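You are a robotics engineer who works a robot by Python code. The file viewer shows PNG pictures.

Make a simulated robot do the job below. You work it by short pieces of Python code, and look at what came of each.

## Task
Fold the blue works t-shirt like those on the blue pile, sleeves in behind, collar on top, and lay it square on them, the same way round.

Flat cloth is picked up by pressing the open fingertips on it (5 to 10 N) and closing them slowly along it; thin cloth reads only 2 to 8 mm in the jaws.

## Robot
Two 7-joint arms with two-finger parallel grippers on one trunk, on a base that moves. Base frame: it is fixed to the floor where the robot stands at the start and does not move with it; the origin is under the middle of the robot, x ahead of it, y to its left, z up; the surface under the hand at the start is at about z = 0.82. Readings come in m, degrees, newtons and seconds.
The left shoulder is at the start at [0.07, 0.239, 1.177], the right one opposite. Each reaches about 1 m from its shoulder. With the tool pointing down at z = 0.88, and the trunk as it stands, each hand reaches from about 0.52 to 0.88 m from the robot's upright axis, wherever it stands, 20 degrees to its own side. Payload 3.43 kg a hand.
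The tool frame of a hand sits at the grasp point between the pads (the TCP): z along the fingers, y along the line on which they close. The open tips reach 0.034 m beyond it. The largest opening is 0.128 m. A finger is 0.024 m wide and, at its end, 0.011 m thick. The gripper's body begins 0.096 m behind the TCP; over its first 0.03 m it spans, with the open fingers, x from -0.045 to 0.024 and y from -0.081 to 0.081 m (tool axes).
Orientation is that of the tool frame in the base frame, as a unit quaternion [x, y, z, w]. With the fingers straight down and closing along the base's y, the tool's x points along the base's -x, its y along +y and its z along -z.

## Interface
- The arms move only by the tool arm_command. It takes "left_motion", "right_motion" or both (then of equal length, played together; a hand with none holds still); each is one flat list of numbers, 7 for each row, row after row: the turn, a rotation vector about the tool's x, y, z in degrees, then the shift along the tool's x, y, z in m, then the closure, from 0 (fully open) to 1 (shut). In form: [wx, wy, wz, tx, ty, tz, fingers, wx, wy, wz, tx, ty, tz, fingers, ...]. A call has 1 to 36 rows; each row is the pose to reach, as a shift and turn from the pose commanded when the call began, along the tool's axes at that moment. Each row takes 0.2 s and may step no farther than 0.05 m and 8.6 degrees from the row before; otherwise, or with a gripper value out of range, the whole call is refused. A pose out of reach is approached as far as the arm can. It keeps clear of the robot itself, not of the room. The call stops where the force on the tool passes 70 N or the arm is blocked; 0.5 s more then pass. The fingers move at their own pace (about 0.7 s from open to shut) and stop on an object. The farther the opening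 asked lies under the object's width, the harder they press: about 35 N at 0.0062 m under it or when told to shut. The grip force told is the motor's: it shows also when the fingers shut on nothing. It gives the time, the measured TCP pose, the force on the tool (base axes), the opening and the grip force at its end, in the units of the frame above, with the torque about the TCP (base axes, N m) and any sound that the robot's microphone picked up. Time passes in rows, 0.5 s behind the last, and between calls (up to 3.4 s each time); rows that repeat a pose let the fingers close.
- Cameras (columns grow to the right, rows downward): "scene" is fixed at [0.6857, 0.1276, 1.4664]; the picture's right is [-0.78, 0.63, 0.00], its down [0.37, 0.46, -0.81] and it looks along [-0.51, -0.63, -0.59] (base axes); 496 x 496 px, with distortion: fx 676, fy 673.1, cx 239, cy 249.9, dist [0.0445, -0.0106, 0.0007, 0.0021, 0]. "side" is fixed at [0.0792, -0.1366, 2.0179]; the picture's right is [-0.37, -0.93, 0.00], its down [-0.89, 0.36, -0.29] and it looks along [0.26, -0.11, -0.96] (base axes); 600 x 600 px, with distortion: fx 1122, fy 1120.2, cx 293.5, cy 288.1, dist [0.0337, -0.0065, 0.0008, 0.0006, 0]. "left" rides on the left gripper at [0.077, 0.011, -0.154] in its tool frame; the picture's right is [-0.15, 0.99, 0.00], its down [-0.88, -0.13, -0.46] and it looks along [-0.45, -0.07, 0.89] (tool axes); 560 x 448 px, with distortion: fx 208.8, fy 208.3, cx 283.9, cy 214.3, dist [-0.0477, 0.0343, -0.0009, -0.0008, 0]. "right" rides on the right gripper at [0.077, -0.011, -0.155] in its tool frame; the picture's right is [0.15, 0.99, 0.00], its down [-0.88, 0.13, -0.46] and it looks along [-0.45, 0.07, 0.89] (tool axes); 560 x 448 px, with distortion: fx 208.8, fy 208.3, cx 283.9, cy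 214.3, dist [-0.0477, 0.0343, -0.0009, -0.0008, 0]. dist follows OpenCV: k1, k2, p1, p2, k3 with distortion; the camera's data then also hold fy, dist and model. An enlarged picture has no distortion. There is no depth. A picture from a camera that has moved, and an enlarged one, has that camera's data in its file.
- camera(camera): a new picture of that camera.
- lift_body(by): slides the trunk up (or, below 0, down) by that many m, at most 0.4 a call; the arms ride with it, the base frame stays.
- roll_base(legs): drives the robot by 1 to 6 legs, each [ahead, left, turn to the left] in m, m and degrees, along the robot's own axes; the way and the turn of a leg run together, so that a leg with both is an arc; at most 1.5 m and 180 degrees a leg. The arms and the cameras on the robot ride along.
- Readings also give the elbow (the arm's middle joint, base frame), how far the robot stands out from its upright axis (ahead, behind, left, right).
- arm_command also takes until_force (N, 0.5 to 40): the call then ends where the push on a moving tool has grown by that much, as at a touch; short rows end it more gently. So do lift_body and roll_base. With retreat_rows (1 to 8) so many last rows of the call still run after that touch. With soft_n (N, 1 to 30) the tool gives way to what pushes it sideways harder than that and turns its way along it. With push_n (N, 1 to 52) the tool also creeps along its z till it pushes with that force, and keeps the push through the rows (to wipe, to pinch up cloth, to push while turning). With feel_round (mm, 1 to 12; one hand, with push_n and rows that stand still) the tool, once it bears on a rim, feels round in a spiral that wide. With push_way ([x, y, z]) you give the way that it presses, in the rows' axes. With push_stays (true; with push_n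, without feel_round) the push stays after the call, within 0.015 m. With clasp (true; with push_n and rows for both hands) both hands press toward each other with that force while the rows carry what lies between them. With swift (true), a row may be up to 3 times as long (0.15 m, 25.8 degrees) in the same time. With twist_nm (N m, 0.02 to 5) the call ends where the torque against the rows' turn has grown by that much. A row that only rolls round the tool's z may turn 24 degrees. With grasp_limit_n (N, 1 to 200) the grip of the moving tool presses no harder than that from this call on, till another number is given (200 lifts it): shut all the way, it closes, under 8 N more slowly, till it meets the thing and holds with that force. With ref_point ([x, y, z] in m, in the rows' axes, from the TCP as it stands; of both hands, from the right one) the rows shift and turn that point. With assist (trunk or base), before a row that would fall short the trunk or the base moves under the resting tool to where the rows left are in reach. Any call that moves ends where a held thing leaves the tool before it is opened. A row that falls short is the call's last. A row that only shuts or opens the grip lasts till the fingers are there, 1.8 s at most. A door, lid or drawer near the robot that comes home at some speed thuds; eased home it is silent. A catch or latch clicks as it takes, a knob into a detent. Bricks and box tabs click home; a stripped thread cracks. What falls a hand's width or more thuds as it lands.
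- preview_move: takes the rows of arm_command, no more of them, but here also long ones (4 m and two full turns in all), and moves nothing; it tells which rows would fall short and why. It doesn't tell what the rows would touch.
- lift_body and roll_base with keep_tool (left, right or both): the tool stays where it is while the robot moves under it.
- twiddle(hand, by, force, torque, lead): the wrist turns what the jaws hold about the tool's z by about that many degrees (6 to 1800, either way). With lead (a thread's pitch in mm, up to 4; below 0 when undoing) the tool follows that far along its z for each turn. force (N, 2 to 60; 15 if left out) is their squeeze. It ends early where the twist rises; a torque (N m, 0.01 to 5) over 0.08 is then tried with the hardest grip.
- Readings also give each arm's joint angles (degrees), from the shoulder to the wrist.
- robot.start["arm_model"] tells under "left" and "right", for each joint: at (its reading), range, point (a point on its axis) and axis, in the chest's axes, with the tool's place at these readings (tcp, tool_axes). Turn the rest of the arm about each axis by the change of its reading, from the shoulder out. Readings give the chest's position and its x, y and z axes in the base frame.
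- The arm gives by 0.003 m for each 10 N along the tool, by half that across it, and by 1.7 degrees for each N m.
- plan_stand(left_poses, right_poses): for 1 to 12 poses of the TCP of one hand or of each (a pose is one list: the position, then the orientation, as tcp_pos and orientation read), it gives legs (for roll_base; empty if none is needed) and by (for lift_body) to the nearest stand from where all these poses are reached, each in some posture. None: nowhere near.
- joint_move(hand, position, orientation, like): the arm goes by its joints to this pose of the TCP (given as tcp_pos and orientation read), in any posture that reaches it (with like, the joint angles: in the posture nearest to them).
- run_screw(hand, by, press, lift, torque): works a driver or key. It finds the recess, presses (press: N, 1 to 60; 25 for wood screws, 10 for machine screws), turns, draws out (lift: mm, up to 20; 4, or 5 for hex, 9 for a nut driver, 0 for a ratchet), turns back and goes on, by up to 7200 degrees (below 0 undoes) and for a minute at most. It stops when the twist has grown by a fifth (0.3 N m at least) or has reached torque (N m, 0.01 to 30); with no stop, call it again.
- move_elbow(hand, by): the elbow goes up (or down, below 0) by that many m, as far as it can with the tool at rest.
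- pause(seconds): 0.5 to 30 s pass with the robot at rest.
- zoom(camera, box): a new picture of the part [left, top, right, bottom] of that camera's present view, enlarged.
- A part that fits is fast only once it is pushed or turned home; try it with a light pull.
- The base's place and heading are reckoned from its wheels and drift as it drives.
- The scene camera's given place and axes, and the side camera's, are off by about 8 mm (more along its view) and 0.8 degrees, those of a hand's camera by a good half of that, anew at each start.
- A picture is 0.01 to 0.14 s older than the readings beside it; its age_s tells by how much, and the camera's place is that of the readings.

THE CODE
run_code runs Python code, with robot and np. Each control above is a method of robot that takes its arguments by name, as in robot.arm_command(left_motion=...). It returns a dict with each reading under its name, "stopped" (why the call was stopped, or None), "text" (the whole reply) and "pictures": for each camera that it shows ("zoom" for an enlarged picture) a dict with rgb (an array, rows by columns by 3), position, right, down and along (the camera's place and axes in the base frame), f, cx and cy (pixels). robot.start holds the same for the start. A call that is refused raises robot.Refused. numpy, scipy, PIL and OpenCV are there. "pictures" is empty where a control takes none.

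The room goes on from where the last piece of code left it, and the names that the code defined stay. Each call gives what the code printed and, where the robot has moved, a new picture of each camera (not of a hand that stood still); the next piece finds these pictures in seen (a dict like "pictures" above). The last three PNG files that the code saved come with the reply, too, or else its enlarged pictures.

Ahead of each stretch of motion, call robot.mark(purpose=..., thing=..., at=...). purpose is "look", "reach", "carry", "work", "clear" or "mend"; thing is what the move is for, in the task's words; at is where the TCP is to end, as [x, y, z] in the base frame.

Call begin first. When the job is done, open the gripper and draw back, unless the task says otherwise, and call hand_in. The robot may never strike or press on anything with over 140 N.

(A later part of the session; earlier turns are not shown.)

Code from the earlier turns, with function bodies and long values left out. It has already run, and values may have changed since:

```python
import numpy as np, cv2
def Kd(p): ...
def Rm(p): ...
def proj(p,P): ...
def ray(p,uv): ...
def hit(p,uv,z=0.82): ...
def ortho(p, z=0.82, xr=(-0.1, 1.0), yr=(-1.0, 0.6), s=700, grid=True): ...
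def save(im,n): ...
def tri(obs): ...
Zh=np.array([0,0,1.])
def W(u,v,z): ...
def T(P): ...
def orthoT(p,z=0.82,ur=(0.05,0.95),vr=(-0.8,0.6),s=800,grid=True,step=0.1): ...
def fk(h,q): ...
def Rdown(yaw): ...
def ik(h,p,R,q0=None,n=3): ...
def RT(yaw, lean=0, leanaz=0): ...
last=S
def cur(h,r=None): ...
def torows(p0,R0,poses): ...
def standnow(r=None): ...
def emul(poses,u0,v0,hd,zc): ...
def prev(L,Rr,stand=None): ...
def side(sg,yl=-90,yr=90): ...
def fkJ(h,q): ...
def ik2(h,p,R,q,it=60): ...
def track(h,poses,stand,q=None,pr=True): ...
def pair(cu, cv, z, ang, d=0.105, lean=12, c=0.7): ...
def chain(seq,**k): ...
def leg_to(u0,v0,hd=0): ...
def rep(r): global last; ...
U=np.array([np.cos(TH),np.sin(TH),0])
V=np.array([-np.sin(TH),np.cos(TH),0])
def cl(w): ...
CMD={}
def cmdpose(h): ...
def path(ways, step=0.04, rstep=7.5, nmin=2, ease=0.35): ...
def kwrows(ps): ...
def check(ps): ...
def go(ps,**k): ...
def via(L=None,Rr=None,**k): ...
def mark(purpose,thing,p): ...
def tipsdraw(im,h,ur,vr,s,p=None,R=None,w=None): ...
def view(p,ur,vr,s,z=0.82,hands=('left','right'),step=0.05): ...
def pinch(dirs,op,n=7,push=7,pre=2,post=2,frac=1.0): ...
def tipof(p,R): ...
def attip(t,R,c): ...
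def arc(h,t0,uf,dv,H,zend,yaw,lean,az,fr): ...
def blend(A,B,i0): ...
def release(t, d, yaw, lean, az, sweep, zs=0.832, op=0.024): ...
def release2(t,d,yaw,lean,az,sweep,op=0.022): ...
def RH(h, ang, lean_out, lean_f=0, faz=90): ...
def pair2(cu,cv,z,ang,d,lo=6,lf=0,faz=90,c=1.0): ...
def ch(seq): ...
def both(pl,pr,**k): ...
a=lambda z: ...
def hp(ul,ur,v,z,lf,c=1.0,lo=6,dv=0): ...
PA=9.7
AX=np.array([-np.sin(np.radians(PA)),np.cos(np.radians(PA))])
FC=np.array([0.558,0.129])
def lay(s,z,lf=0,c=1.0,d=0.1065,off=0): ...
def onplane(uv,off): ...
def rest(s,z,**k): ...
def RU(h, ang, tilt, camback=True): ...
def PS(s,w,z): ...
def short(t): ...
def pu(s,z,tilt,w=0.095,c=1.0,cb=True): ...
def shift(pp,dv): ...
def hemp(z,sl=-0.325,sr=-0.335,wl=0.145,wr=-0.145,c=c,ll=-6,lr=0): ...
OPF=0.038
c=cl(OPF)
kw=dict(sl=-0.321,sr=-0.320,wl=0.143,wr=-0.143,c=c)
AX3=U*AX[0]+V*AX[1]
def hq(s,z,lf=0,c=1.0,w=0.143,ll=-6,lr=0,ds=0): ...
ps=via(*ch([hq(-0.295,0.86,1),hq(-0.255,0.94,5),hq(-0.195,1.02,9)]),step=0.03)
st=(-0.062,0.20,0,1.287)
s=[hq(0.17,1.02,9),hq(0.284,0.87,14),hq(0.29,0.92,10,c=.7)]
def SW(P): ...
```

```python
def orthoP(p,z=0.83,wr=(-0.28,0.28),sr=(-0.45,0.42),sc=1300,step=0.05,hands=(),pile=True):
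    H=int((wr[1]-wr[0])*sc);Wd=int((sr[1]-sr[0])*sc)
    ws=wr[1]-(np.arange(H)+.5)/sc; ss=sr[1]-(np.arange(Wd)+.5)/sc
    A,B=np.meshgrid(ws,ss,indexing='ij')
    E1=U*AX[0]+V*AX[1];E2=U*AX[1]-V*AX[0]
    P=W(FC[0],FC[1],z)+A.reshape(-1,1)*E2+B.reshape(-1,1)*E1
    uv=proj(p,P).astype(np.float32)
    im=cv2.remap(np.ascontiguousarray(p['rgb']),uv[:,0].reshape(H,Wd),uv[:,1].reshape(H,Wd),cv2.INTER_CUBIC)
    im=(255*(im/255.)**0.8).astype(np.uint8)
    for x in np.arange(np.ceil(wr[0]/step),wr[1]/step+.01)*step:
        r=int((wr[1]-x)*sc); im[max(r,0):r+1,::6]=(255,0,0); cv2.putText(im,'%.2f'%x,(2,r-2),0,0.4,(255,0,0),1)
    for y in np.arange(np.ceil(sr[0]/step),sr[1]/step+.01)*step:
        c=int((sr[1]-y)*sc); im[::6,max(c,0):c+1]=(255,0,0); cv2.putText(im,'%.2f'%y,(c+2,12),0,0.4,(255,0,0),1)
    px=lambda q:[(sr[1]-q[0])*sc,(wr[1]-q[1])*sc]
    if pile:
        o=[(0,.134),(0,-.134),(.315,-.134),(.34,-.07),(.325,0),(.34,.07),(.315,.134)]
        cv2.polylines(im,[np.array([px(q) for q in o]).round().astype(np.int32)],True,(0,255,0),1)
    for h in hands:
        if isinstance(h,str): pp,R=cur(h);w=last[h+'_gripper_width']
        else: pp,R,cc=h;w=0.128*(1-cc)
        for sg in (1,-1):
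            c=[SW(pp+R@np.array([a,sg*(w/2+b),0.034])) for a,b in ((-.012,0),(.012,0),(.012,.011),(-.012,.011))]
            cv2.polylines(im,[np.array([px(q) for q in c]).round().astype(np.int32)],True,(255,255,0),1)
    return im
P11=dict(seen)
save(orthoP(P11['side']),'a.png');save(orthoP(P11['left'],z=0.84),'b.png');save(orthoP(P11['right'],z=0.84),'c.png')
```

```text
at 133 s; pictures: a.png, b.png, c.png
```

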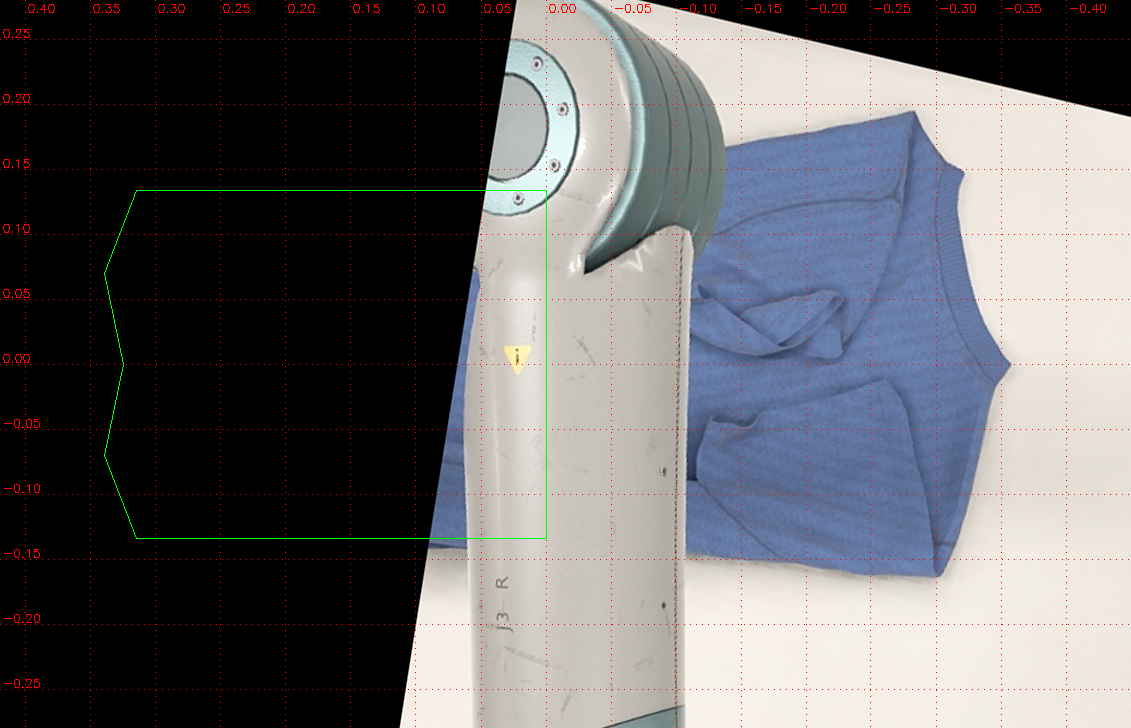

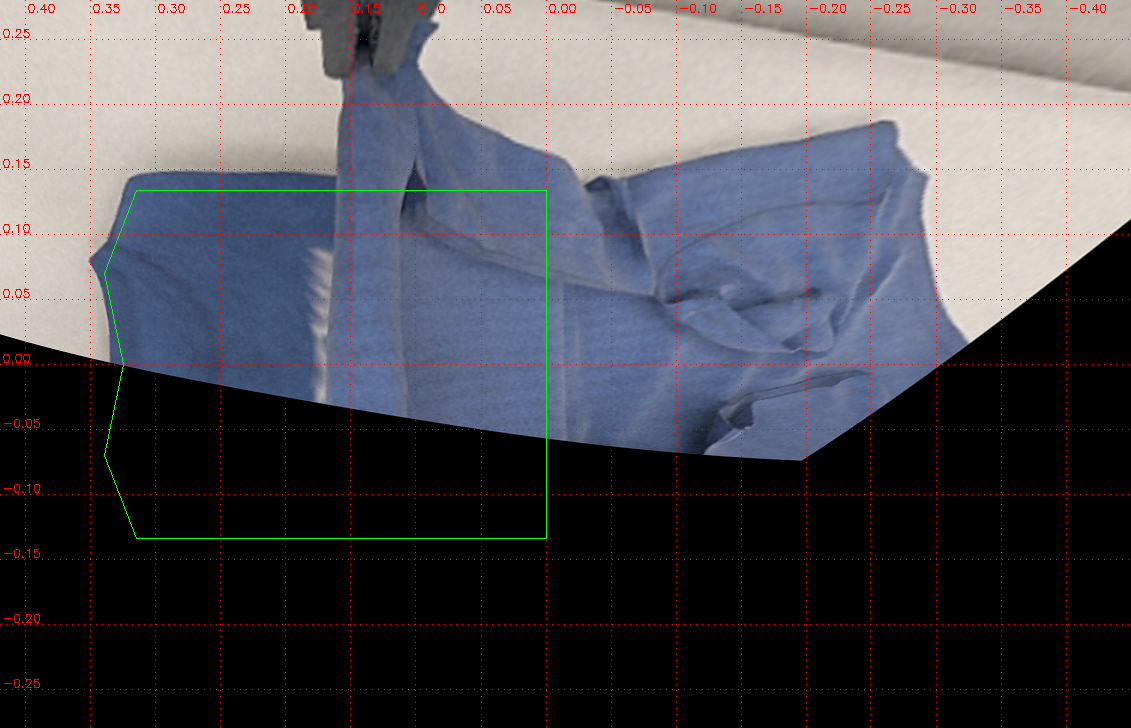

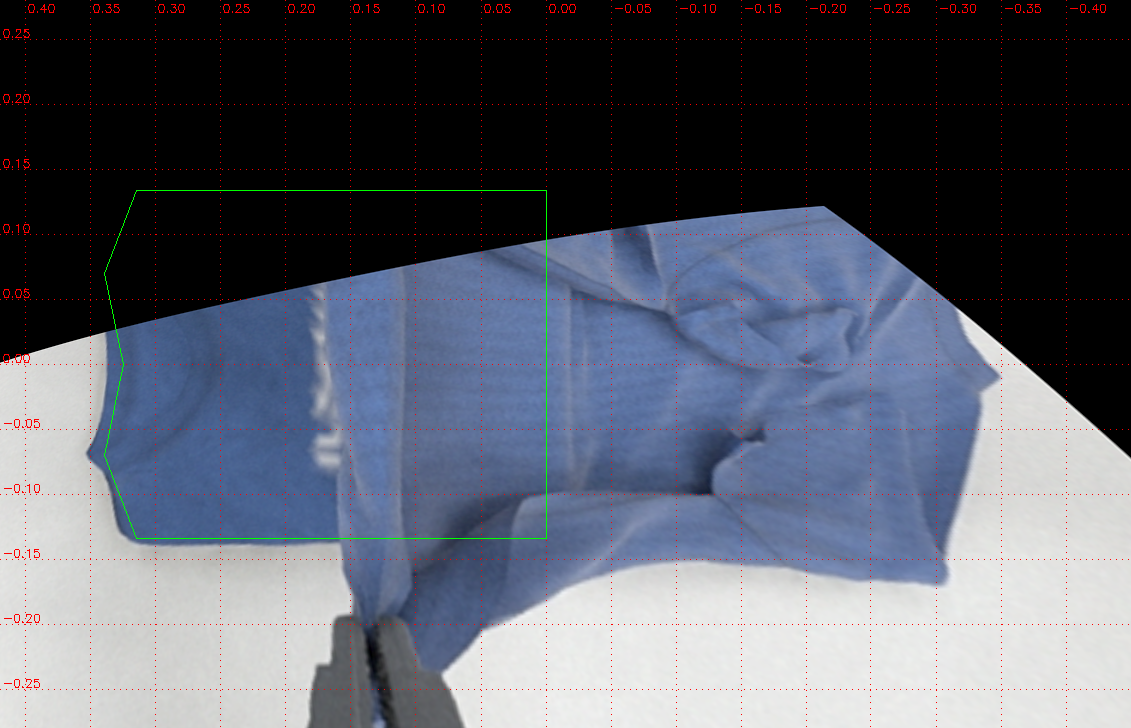

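```python
ps=via(*ch([hq(0.235,0.945,12),hq(0.286,0.868,14)]),step=0.028)
rel=[hq(0.286,0.868,14,c=cl(0.016)),hq(0.288,0.871,14,c=cl(0.03)),hq(0.29,0.882,13,c=cl(0.036)),hq(0.292,0.91,10,c=cl(0.038)),hq(0.28,0.95,5,c=cl(0.038),ll=-2)]
L2,R2=ch(rel)
if check({'left':ps['left']+L2,'right':ps['right']+R2}):
    r=go(ps)
    mark('clear','hem of the t-shirt',L2[-1][0])
    r=go({'left':L2,'right':R2})
    Pm={k:robot.camera(camera=k)['pictures'][k] for k in ('side','right','left')}
    save(orthoP(Pm['left'],z=0.852,sr=(-0.2,0.42)),'b.png');save(orthoP(Pm['right'],z=0.852,sr=(-0.2,0.42)),'c.png')
```

```text
13 rows: every row is in reach
stopped None | clock 134.9
left [0.646 0.441 0.904] F [ 1.1 -5.   6.5] w 0.0053 31.0 [77.1, 40.8, -92.4, 83.3, -94.6, 62.5, -127.5]
right [0.366 0.394 0.902] F [ 0.6 -1.7  3.4] w 0.0045 35.1 [87.6, -20.3, -112.6, 84.1, -89.1, 82.2, 95.2]
base [-0.059  0.2  ] 3.552713678800501e-15 chest z 1.2864 [0.74, 0.3, 0.57, 0.32]
stopped None | clock 138.7
left [0.65  0.432 0.984] F [-0.   0.1 -0.3] w 0.039 0.2 [86.1, 35.8, -93.3, 81.6, -91.7, 78.5, -124.6]
right [0.369 0.384 0.984] F [ 0.3 -0.5 -0.2] w 0.0385 0.0 [94.0, -11.9, -103.9, 95.8, -87.1, 80.0, 97.3]
base [-0.059  0.2  ] 3.552713678800501e-15 chest z 1.2861 [0.76, 0.3, 0.54, 0.31]
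at 139 s; pictures: scene, right, left, side, b.png, c.png
```

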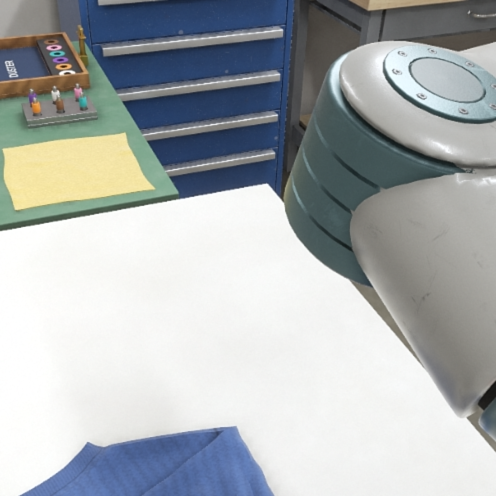

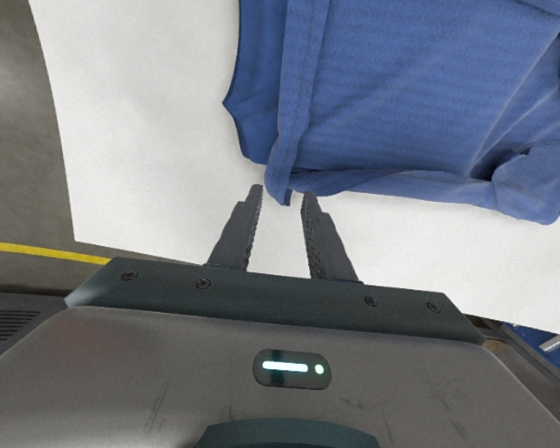

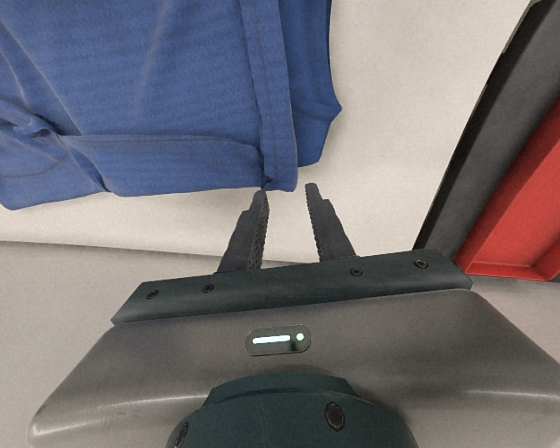

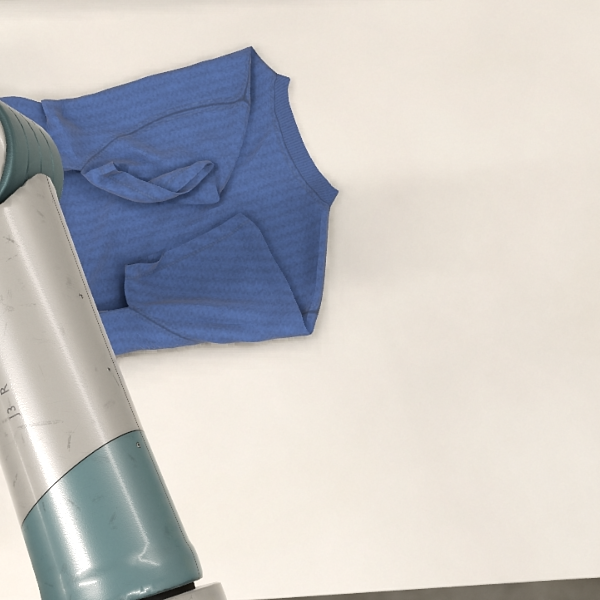

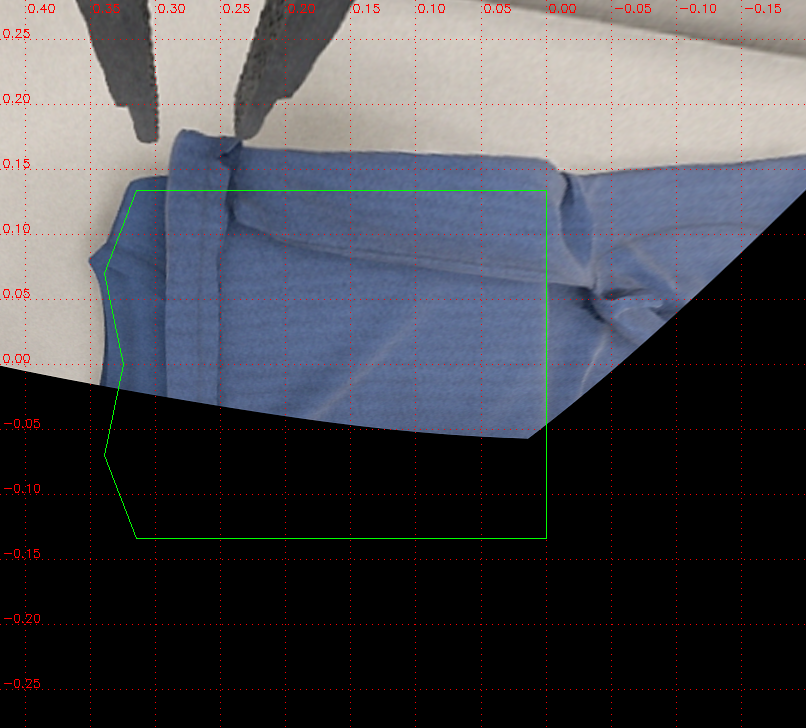

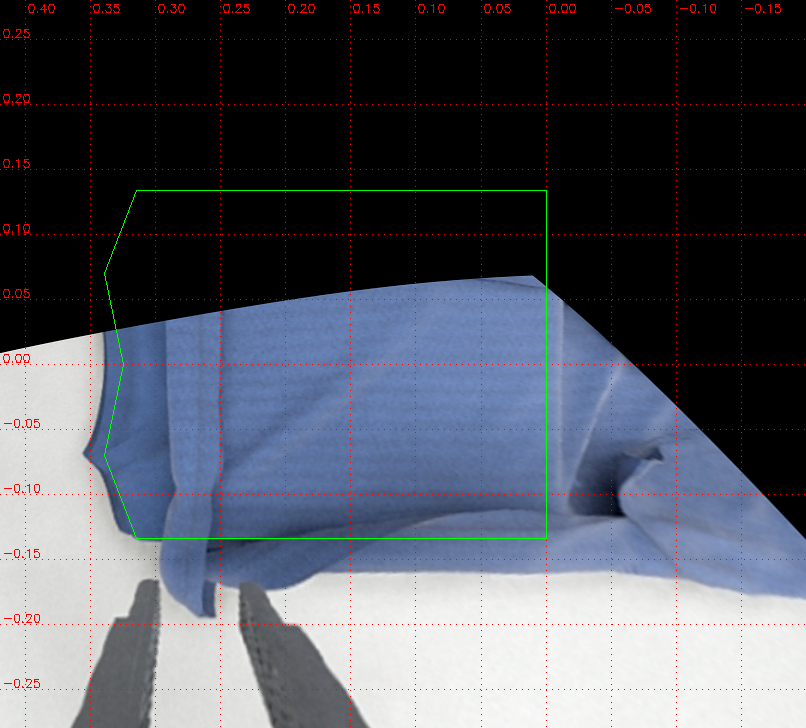

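```python
P12=dict(seen)
save(robot.zoom(camera='right',box=[210,20,560,260])['pictures']['zoom']['rgb'],'a.png')
save(robot.zoom(camera='left',box=[0,0,360,240])['pictures']['zoom']['rgb'],'b.png')
save(orthoP(P12['side'],z=0.828,sr=(-0.42,0.1),sc=1500),'c.png')
for nm,a_,b_ in [('hem fold mid',None,None)]: pass
print(SW(hit(P12['right'],[(222,103),(243,153)],0.85)),SW(hit(P12['left'],[(342,110),(319,162)],0.85)))
```

```text
[[ 0.356 -0.069  0.85 ]
 [ 0.328 -0.126  0.85 ]] [[0.353 0.082 0.85 ]
 [0.321 0.142 0.85 ]]
at 139 s; pictures: a.png, b.png, c.png
```

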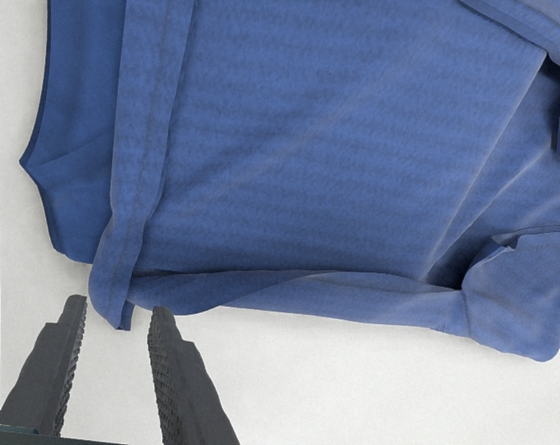

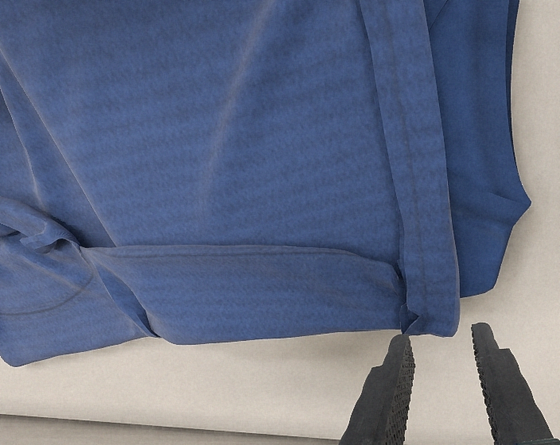

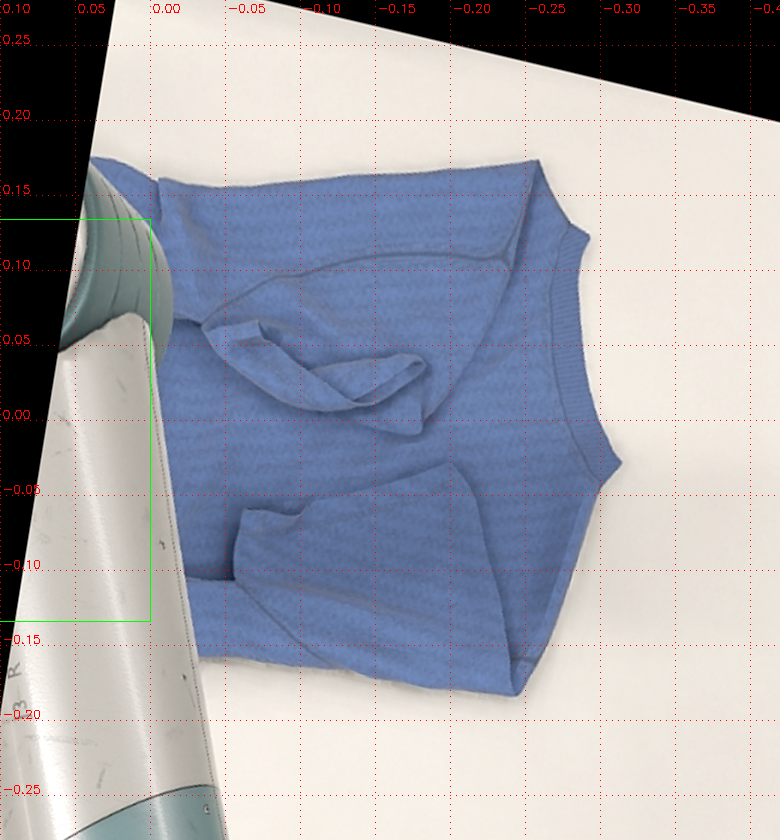

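```python
def pr2(ul,vl,ur,vr,z,ang,c=cl(0.03),ll=-4,lr=0,lf=0):
    return attip(W(ul,vl,z),RH('left',ang,ll,lf),c),attip(W(ur,vr,z),RH('right',ang,lr,lf),c)
print(T(PS(-0.245,0.135,0)),T(PS(-0.245,-0.135,0)))
for u0,v0 in ((-0.03,-0.30),(-0.03,-0.34),(0,-0.33)):
    st=(u0,v0,0,1.2866);dv=v0-0.2;du=u0+0.059
    s=[pr2(0.65+du,0.432+dv,0.369+du,0.384+dv,0.95,10),pr2(0.732,-0.09,0.466,-0.135,0.86,10),pr2(0.732,-0.09,0.466,-0.135,0.826,10),pr2(0.70,-0.3,0.43,-0.32,0.826,5),pr2(0.66,-0.50,0.39,-0.50,0.826,0),pr2(0.66,-0.50,0.39,-0.50,0.88,0)]
    print(u0,v0,short(prev(*ch(s),stand=st)['text']))
```

```text
[ 0.732 -0.09   0.   ] [ 0.466 -0.135  0.   ]
-0.03 -0.3 ['left hand would fall short: row 5, 6 (row 5: joint 2 at its end (1 is at the shoulder); short by 0.012 m and 0.0 degrees; no clear posture reaches the']
-0.03 -0.34 ['every row is in reach']
0 -0.33 ['every row is in reach']
at 139 s; pictures: scene, side
```

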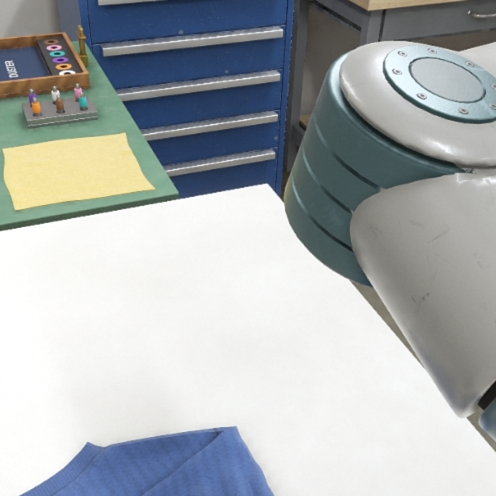

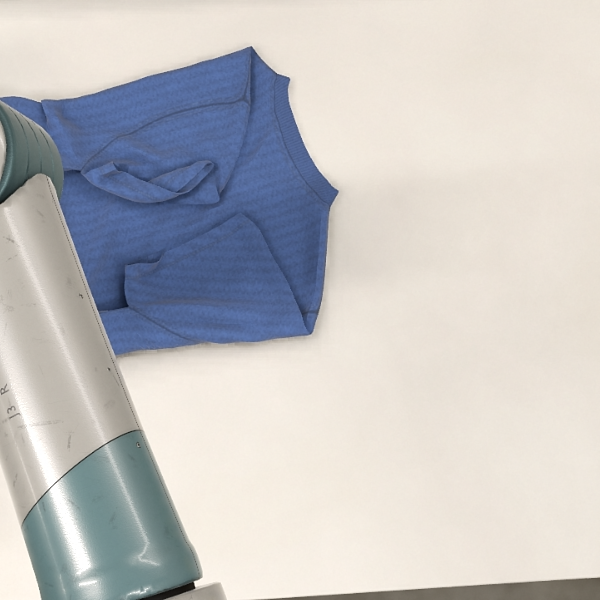

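```python
mark('mend','t-shirt strip, back onto the table',W(0.73,-0.09,0.86))
r=rep(robot.roll_base(legs=[leg_to(-0.03,-0.345)]));CMD.clear()
Pm={k:robot.camera(camera=k)['pictures'][k] for k in ('side','right','left')}
save(orthoP(Pm['left'],z=0.828,sr=(-0.42,0.1),hands=('left','right')),'b.png');save(orthoP(Pm['right'],z=0.828,sr=(-0.42,0.1),hands=('left','right')),'c.png')
```

```text
stopped None | clock 142.5
left [ 0.683 -0.118  0.984] F [-0.3 -0.3  0.5] w 0.039 0.2 [86.0, 35.9, -93.3, 81.7, -91.6, 78.5, -124.6]
right [ 0.401 -0.16   0.984] F [-0.1 -0.8  0.4] w 0.0385 0.1 [94.0, -11.9, -103.9, 95.7, -87.1, 80.0, 97.3]
base [-0.033 -0.336] -0.9999999999999964 chest z 1.2862 [0.76, 0.3, 0.54, 0.31]
at 143 s; pictures: scene, right, left, side, b.png, c.png
```

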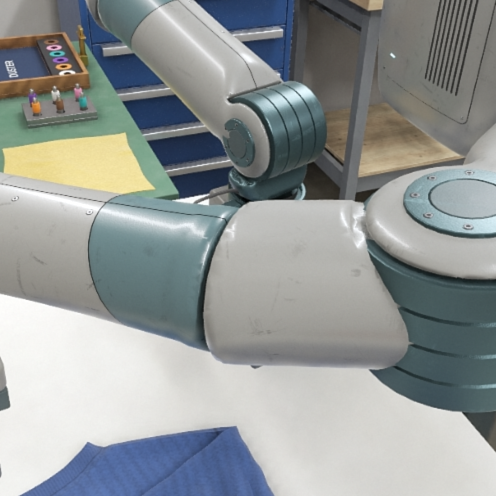

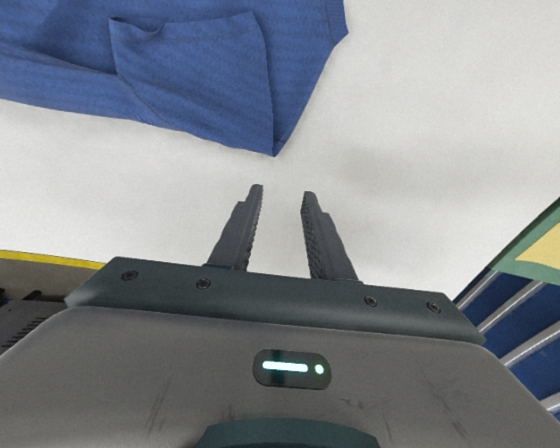

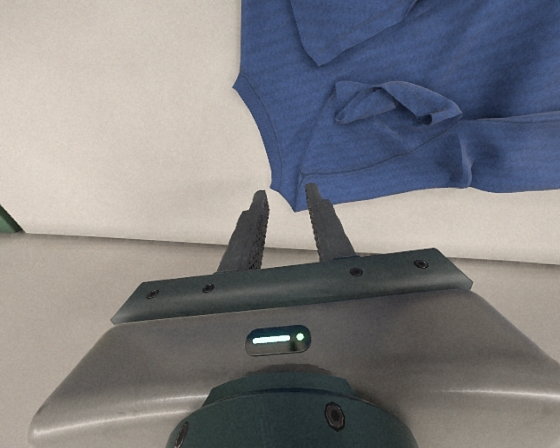

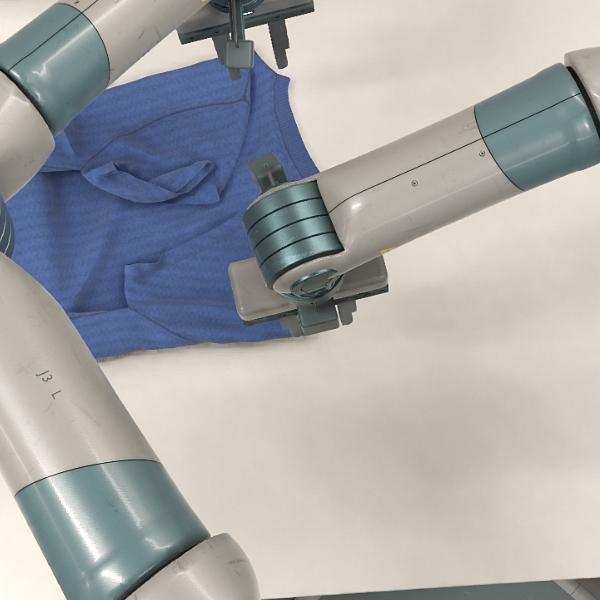

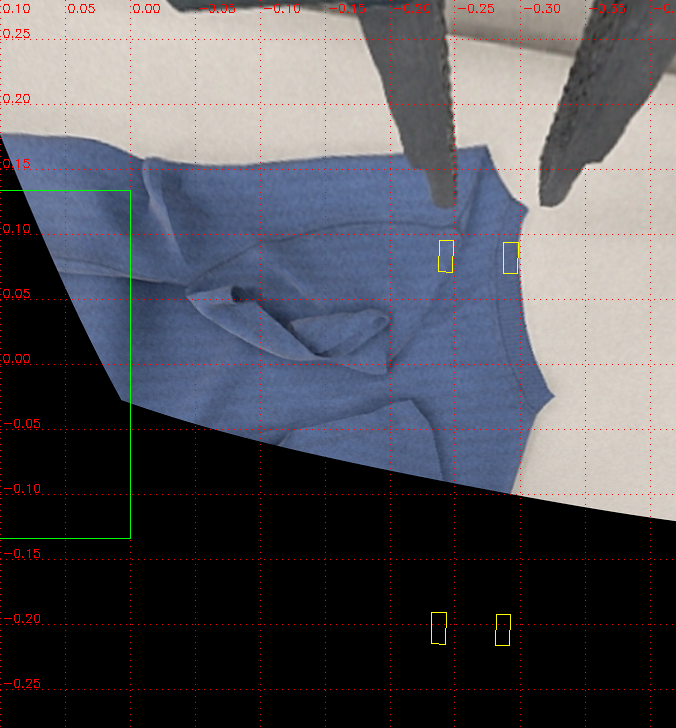

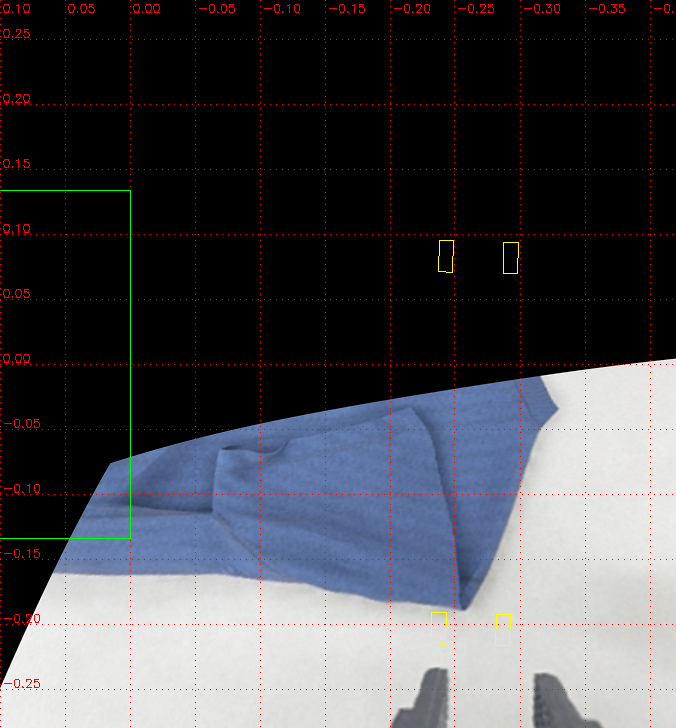

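```python
c=cl(0.008)
l0=T(PS(-0.238,0.13,0))[:2];r0=T(PS(-0.273,-0.10,0))[:2];l1=np.array([0.652,-0.505])
def dragpose(f,z=0.826):
    a=np.radians(-14*min(1,f*1.4));Rz=np.array([[np.cos(a),-np.sin(a)],[np.sin(a),np.cos(a)]])
    l=l0+(l1-l0)*np.array([min(1,f*1.3),f]);rr=l+Rz@(r0-l0)
    return attip(W(l[0],l[1],z),RH('left',8+np.degrees(a),0),c),attip(W(rr[0],rr[1],z),RH('right',8+np.degrees(a),0),c)
ps=via(*ch([dragpose(0,0.875),dragpose(0,0.842)]),step=0.04)
DL,DR=ch([dragpose(f) for f in np.linspace(0,1,8)])
if check({'left':ps['left']+DL,'right':ps['right']+DR}):
    r=go(ps)
    r=go(both(*dragpose(0,0.817),step=0.0045,ease=0),until_force=3.5)
    zl=tipof(*cur('left'))[2];zr=tipof(*cur('right'))[2];print(zl,zr)
    t=np.arange(1,22)/21;fs=t-0.6*np.sin(2*np.pi*t)/(2*np.pi)
    L=[dragpose(f,zl)[0] for f in np.r_[0,0,0,fs]];Rr=[dragpose(f,zr)[1] for f in np.r_[0,0,0,fs]]
    mark('mend','t-shirt strip, back onto the table',L[-1][0])
    r=go({'left':L,'right':Rr},push_n=5)
```

```text
13 rows: every row is in reach
stopped None | clock 144.9
left [ 0.727 -0.085  0.877] F [-0.2  0.2 -0.3] w 0.008 0.1 [78.4, 27.7, -95.7, 59.5, -93.6, 75.0, -138.2]
right [ 0.505 -0.157  0.876] F [-0.3 -0.6  0.7] w 0.0073 0.0 [82.7, -10.5, -108.6, 75.3, -93.0, 71.5, 78.3]
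base [-0.033 -0.336] -0.9999999999999964 chest z 1.2862 [0.81, 0.3, 0.49, 0.31]
stopped stopped in row 6 (left hand): the force on the tool changed by as much as was asked; the commanded pose now lies on the row's line, as far along as the tool got | clock 146.7
left [ 0.727 -0.084  0.859] F [-0.9  0.1  2.3] w 0.0083 0.2 [77.0, 27.0, -95.8, 57.7, -94.0, 73.7, -139.2]
right [ 0.506 -0.157  0.858] F [-0.2 -0.6  0. ] w 0.0073 0.1 [81.0, -11.0, -109.5, 73.6, -93.9, 70.5, 77.6]
base [-0.033 -0.336] -0.9999999999999964 chest z 1.2861 [0.81, 0.3, 0.48, 0.31]
0.8252000680162559 0.8236000680399395
stopped None | clock 152.1
left [ 0.653 -0.507  0.859] F [-0.6  2.3  6.1] w 0.008 0.0 [74.7, -18.5, -96.9, 30.7, -96.1, 76.9, -134.2]
right [ 0.418 -0.523  0.857] F [0.1 1.9 4.4] w 0.0073 0.1 [84.5, 38.6, -117.9, 123.5, -112.8, 67.0, 95.7]
base [-0.033 -0.336] -0.9999999999999964 chest z 1.2863 [0.74, 0.3, 0.31, 0.57]
at 152 s; pictures: scene, right, left, side
```

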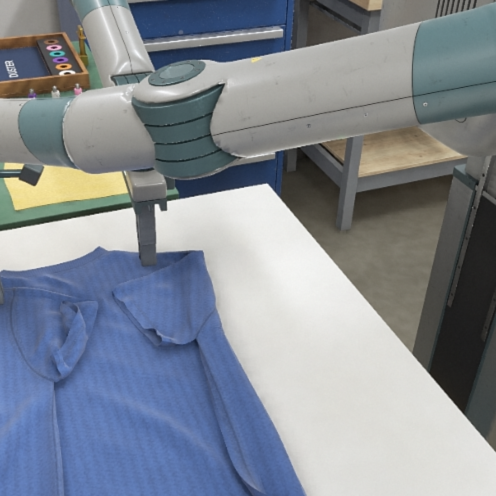

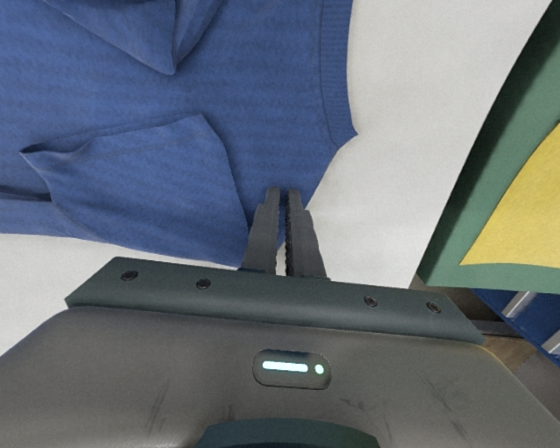

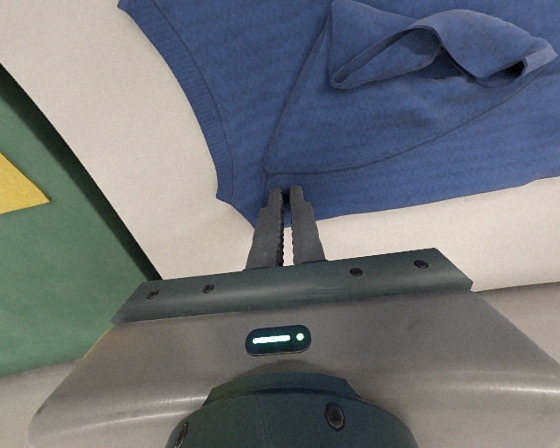

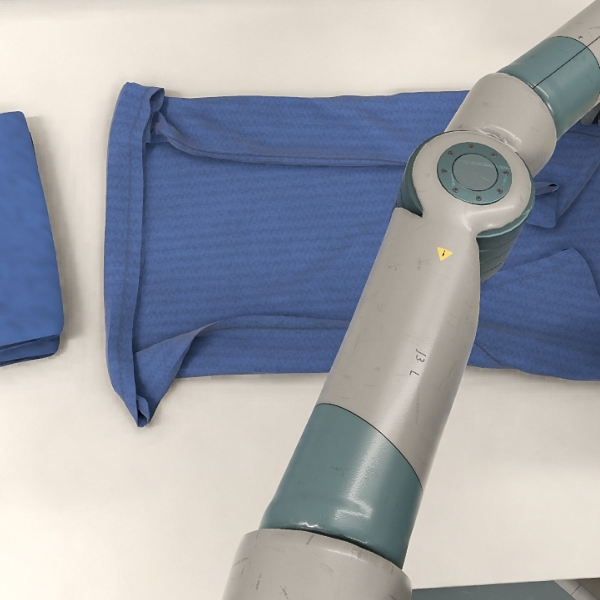

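```python
P13=dict(seen)
def br(im): return (255*(im/255.)**0.8).astype(np.uint8)
save(br(view(P13['side'],(0.28,0.78),(-0.5,0.15),1700,z=0.828,hands=())),'a.png')
im=view(P13['scene'],(0.28,0.78),(-0.65,0.0),1700,z=0.828,hands=());save(br(im),'b.png')
save(robot.zoom(camera='side',box=[90,300,240,450])['pictures']['zoom']['rgb'],'c.png')
print(T(hit(P13['right'],[(357,133),(205,114),(21,152),(50,197),(247,268)],0.827)));print(T(hit(P13['left'],[(216,196),(118,6),(330,218),(558,177)],0.827)))
```

```text
[[ 0.482 -0.582  0.827]
 [ 0.491 -0.457  0.827]
 [ 0.453 -0.299  0.827]
 [ 0.412 -0.3    0.827]
 [ 0.332 -0.485  0.827]]
[[ 0.634 -0.569  0.827]
 [ 0.494 -0.577  0.827]
 [ 0.686 -0.466  0.827]
 [ 0.696 -0.259  0.827]]
at 153 s; pictures: a.png, b.png, c.png
```

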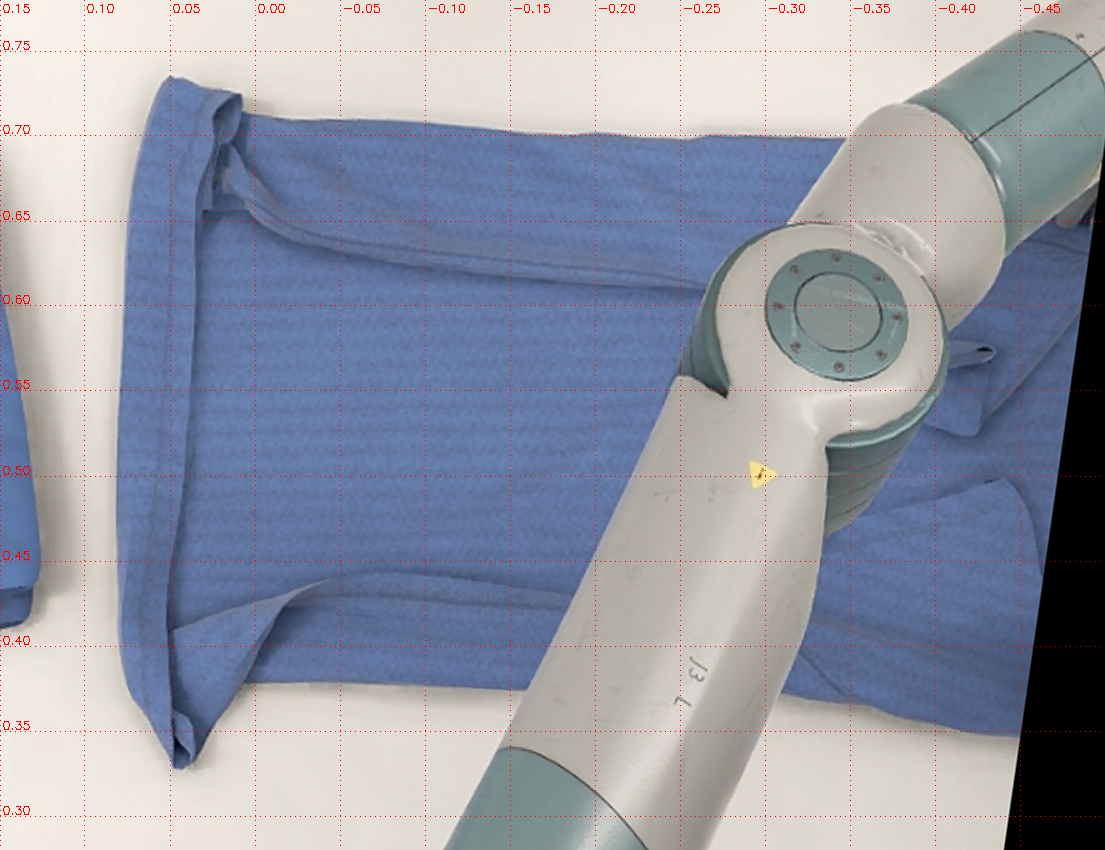

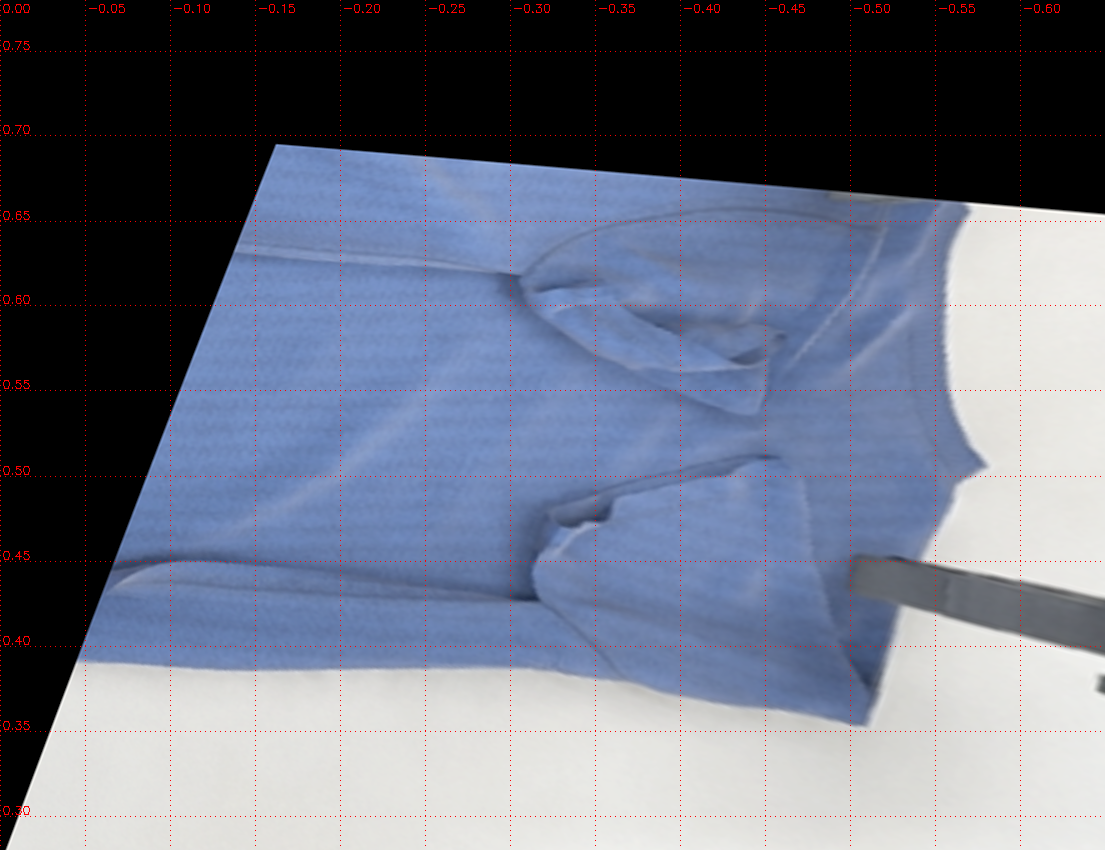

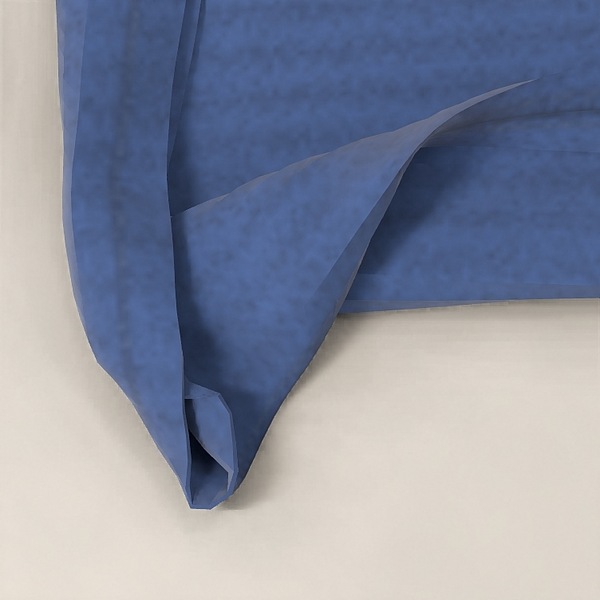

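```python
cL=cl(0.055);cR=cl(0.032)
RL=RT(0);RR_=RT(-180)
pl,pr_=cur('left')[0],cur('right')[0]
L=[(pl+Zh*0.035,cmdpose('left')[1],cl(0.008)),attip(W(0.55,-0.25,0.93),RL,cL),attip(W(0.343,0.028,0.875),RL,cL)]
Rr=[(pr_+Zh*0.035,cmdpose('right')[1],cl(0.008)),attip(W(0.43,-0.48,0.885),RR_,cR),attip(W(0.467,-0.425,0.87),RR_,cR)]
ps=via(L,Rr,step=0.045,rstep=8,ease=0.3)
if check(ps):
    mark('mend','near hem corner and near sleeve of the t-shirt',L[-1][0])
    r=go(ps)
    Pm={k:robot.camera(camera=k)['pictures'][k] for k in ('side','right','left')}
    save(br(view(Pm['left'],(0.27,0.55),(-0.12,0.14),2600,z=0.828)),'a.png');save(br(view(Pm['right'],(0.3,0.72),(-0.6,-0.25),1900,z=0.828)),'b.png')
    save(br(view(Pm['side'],(0.28,0.78),(-0.5,0.15),1500,z=0.828,hands=())),'c.png')
```

```text
22 rows: every row is in reach
stopped None | clock 157.5
left [0.342 0.03  0.903] F [-0.2 -0.1  0.3] w 0.0553 0.1 [74.8, 76.4, -103.0, 137.0, -113.5, 73.7, -114.7]
right [ 0.468 -0.425  0.902] F [ 0.4 -0.1  0.3] w 0.0302 0.1 [88.2, 25.4, -112.2, 113.9, -101.4, 69.7, 90.2]
base [-0.033 -0.336] -0.9999999999999964 chest z 1.2867 [0.6, 0.3, 0.72, 0.47]
at 157 s; pictures: scene, right, left, side, a.png, b.png, c.png
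```

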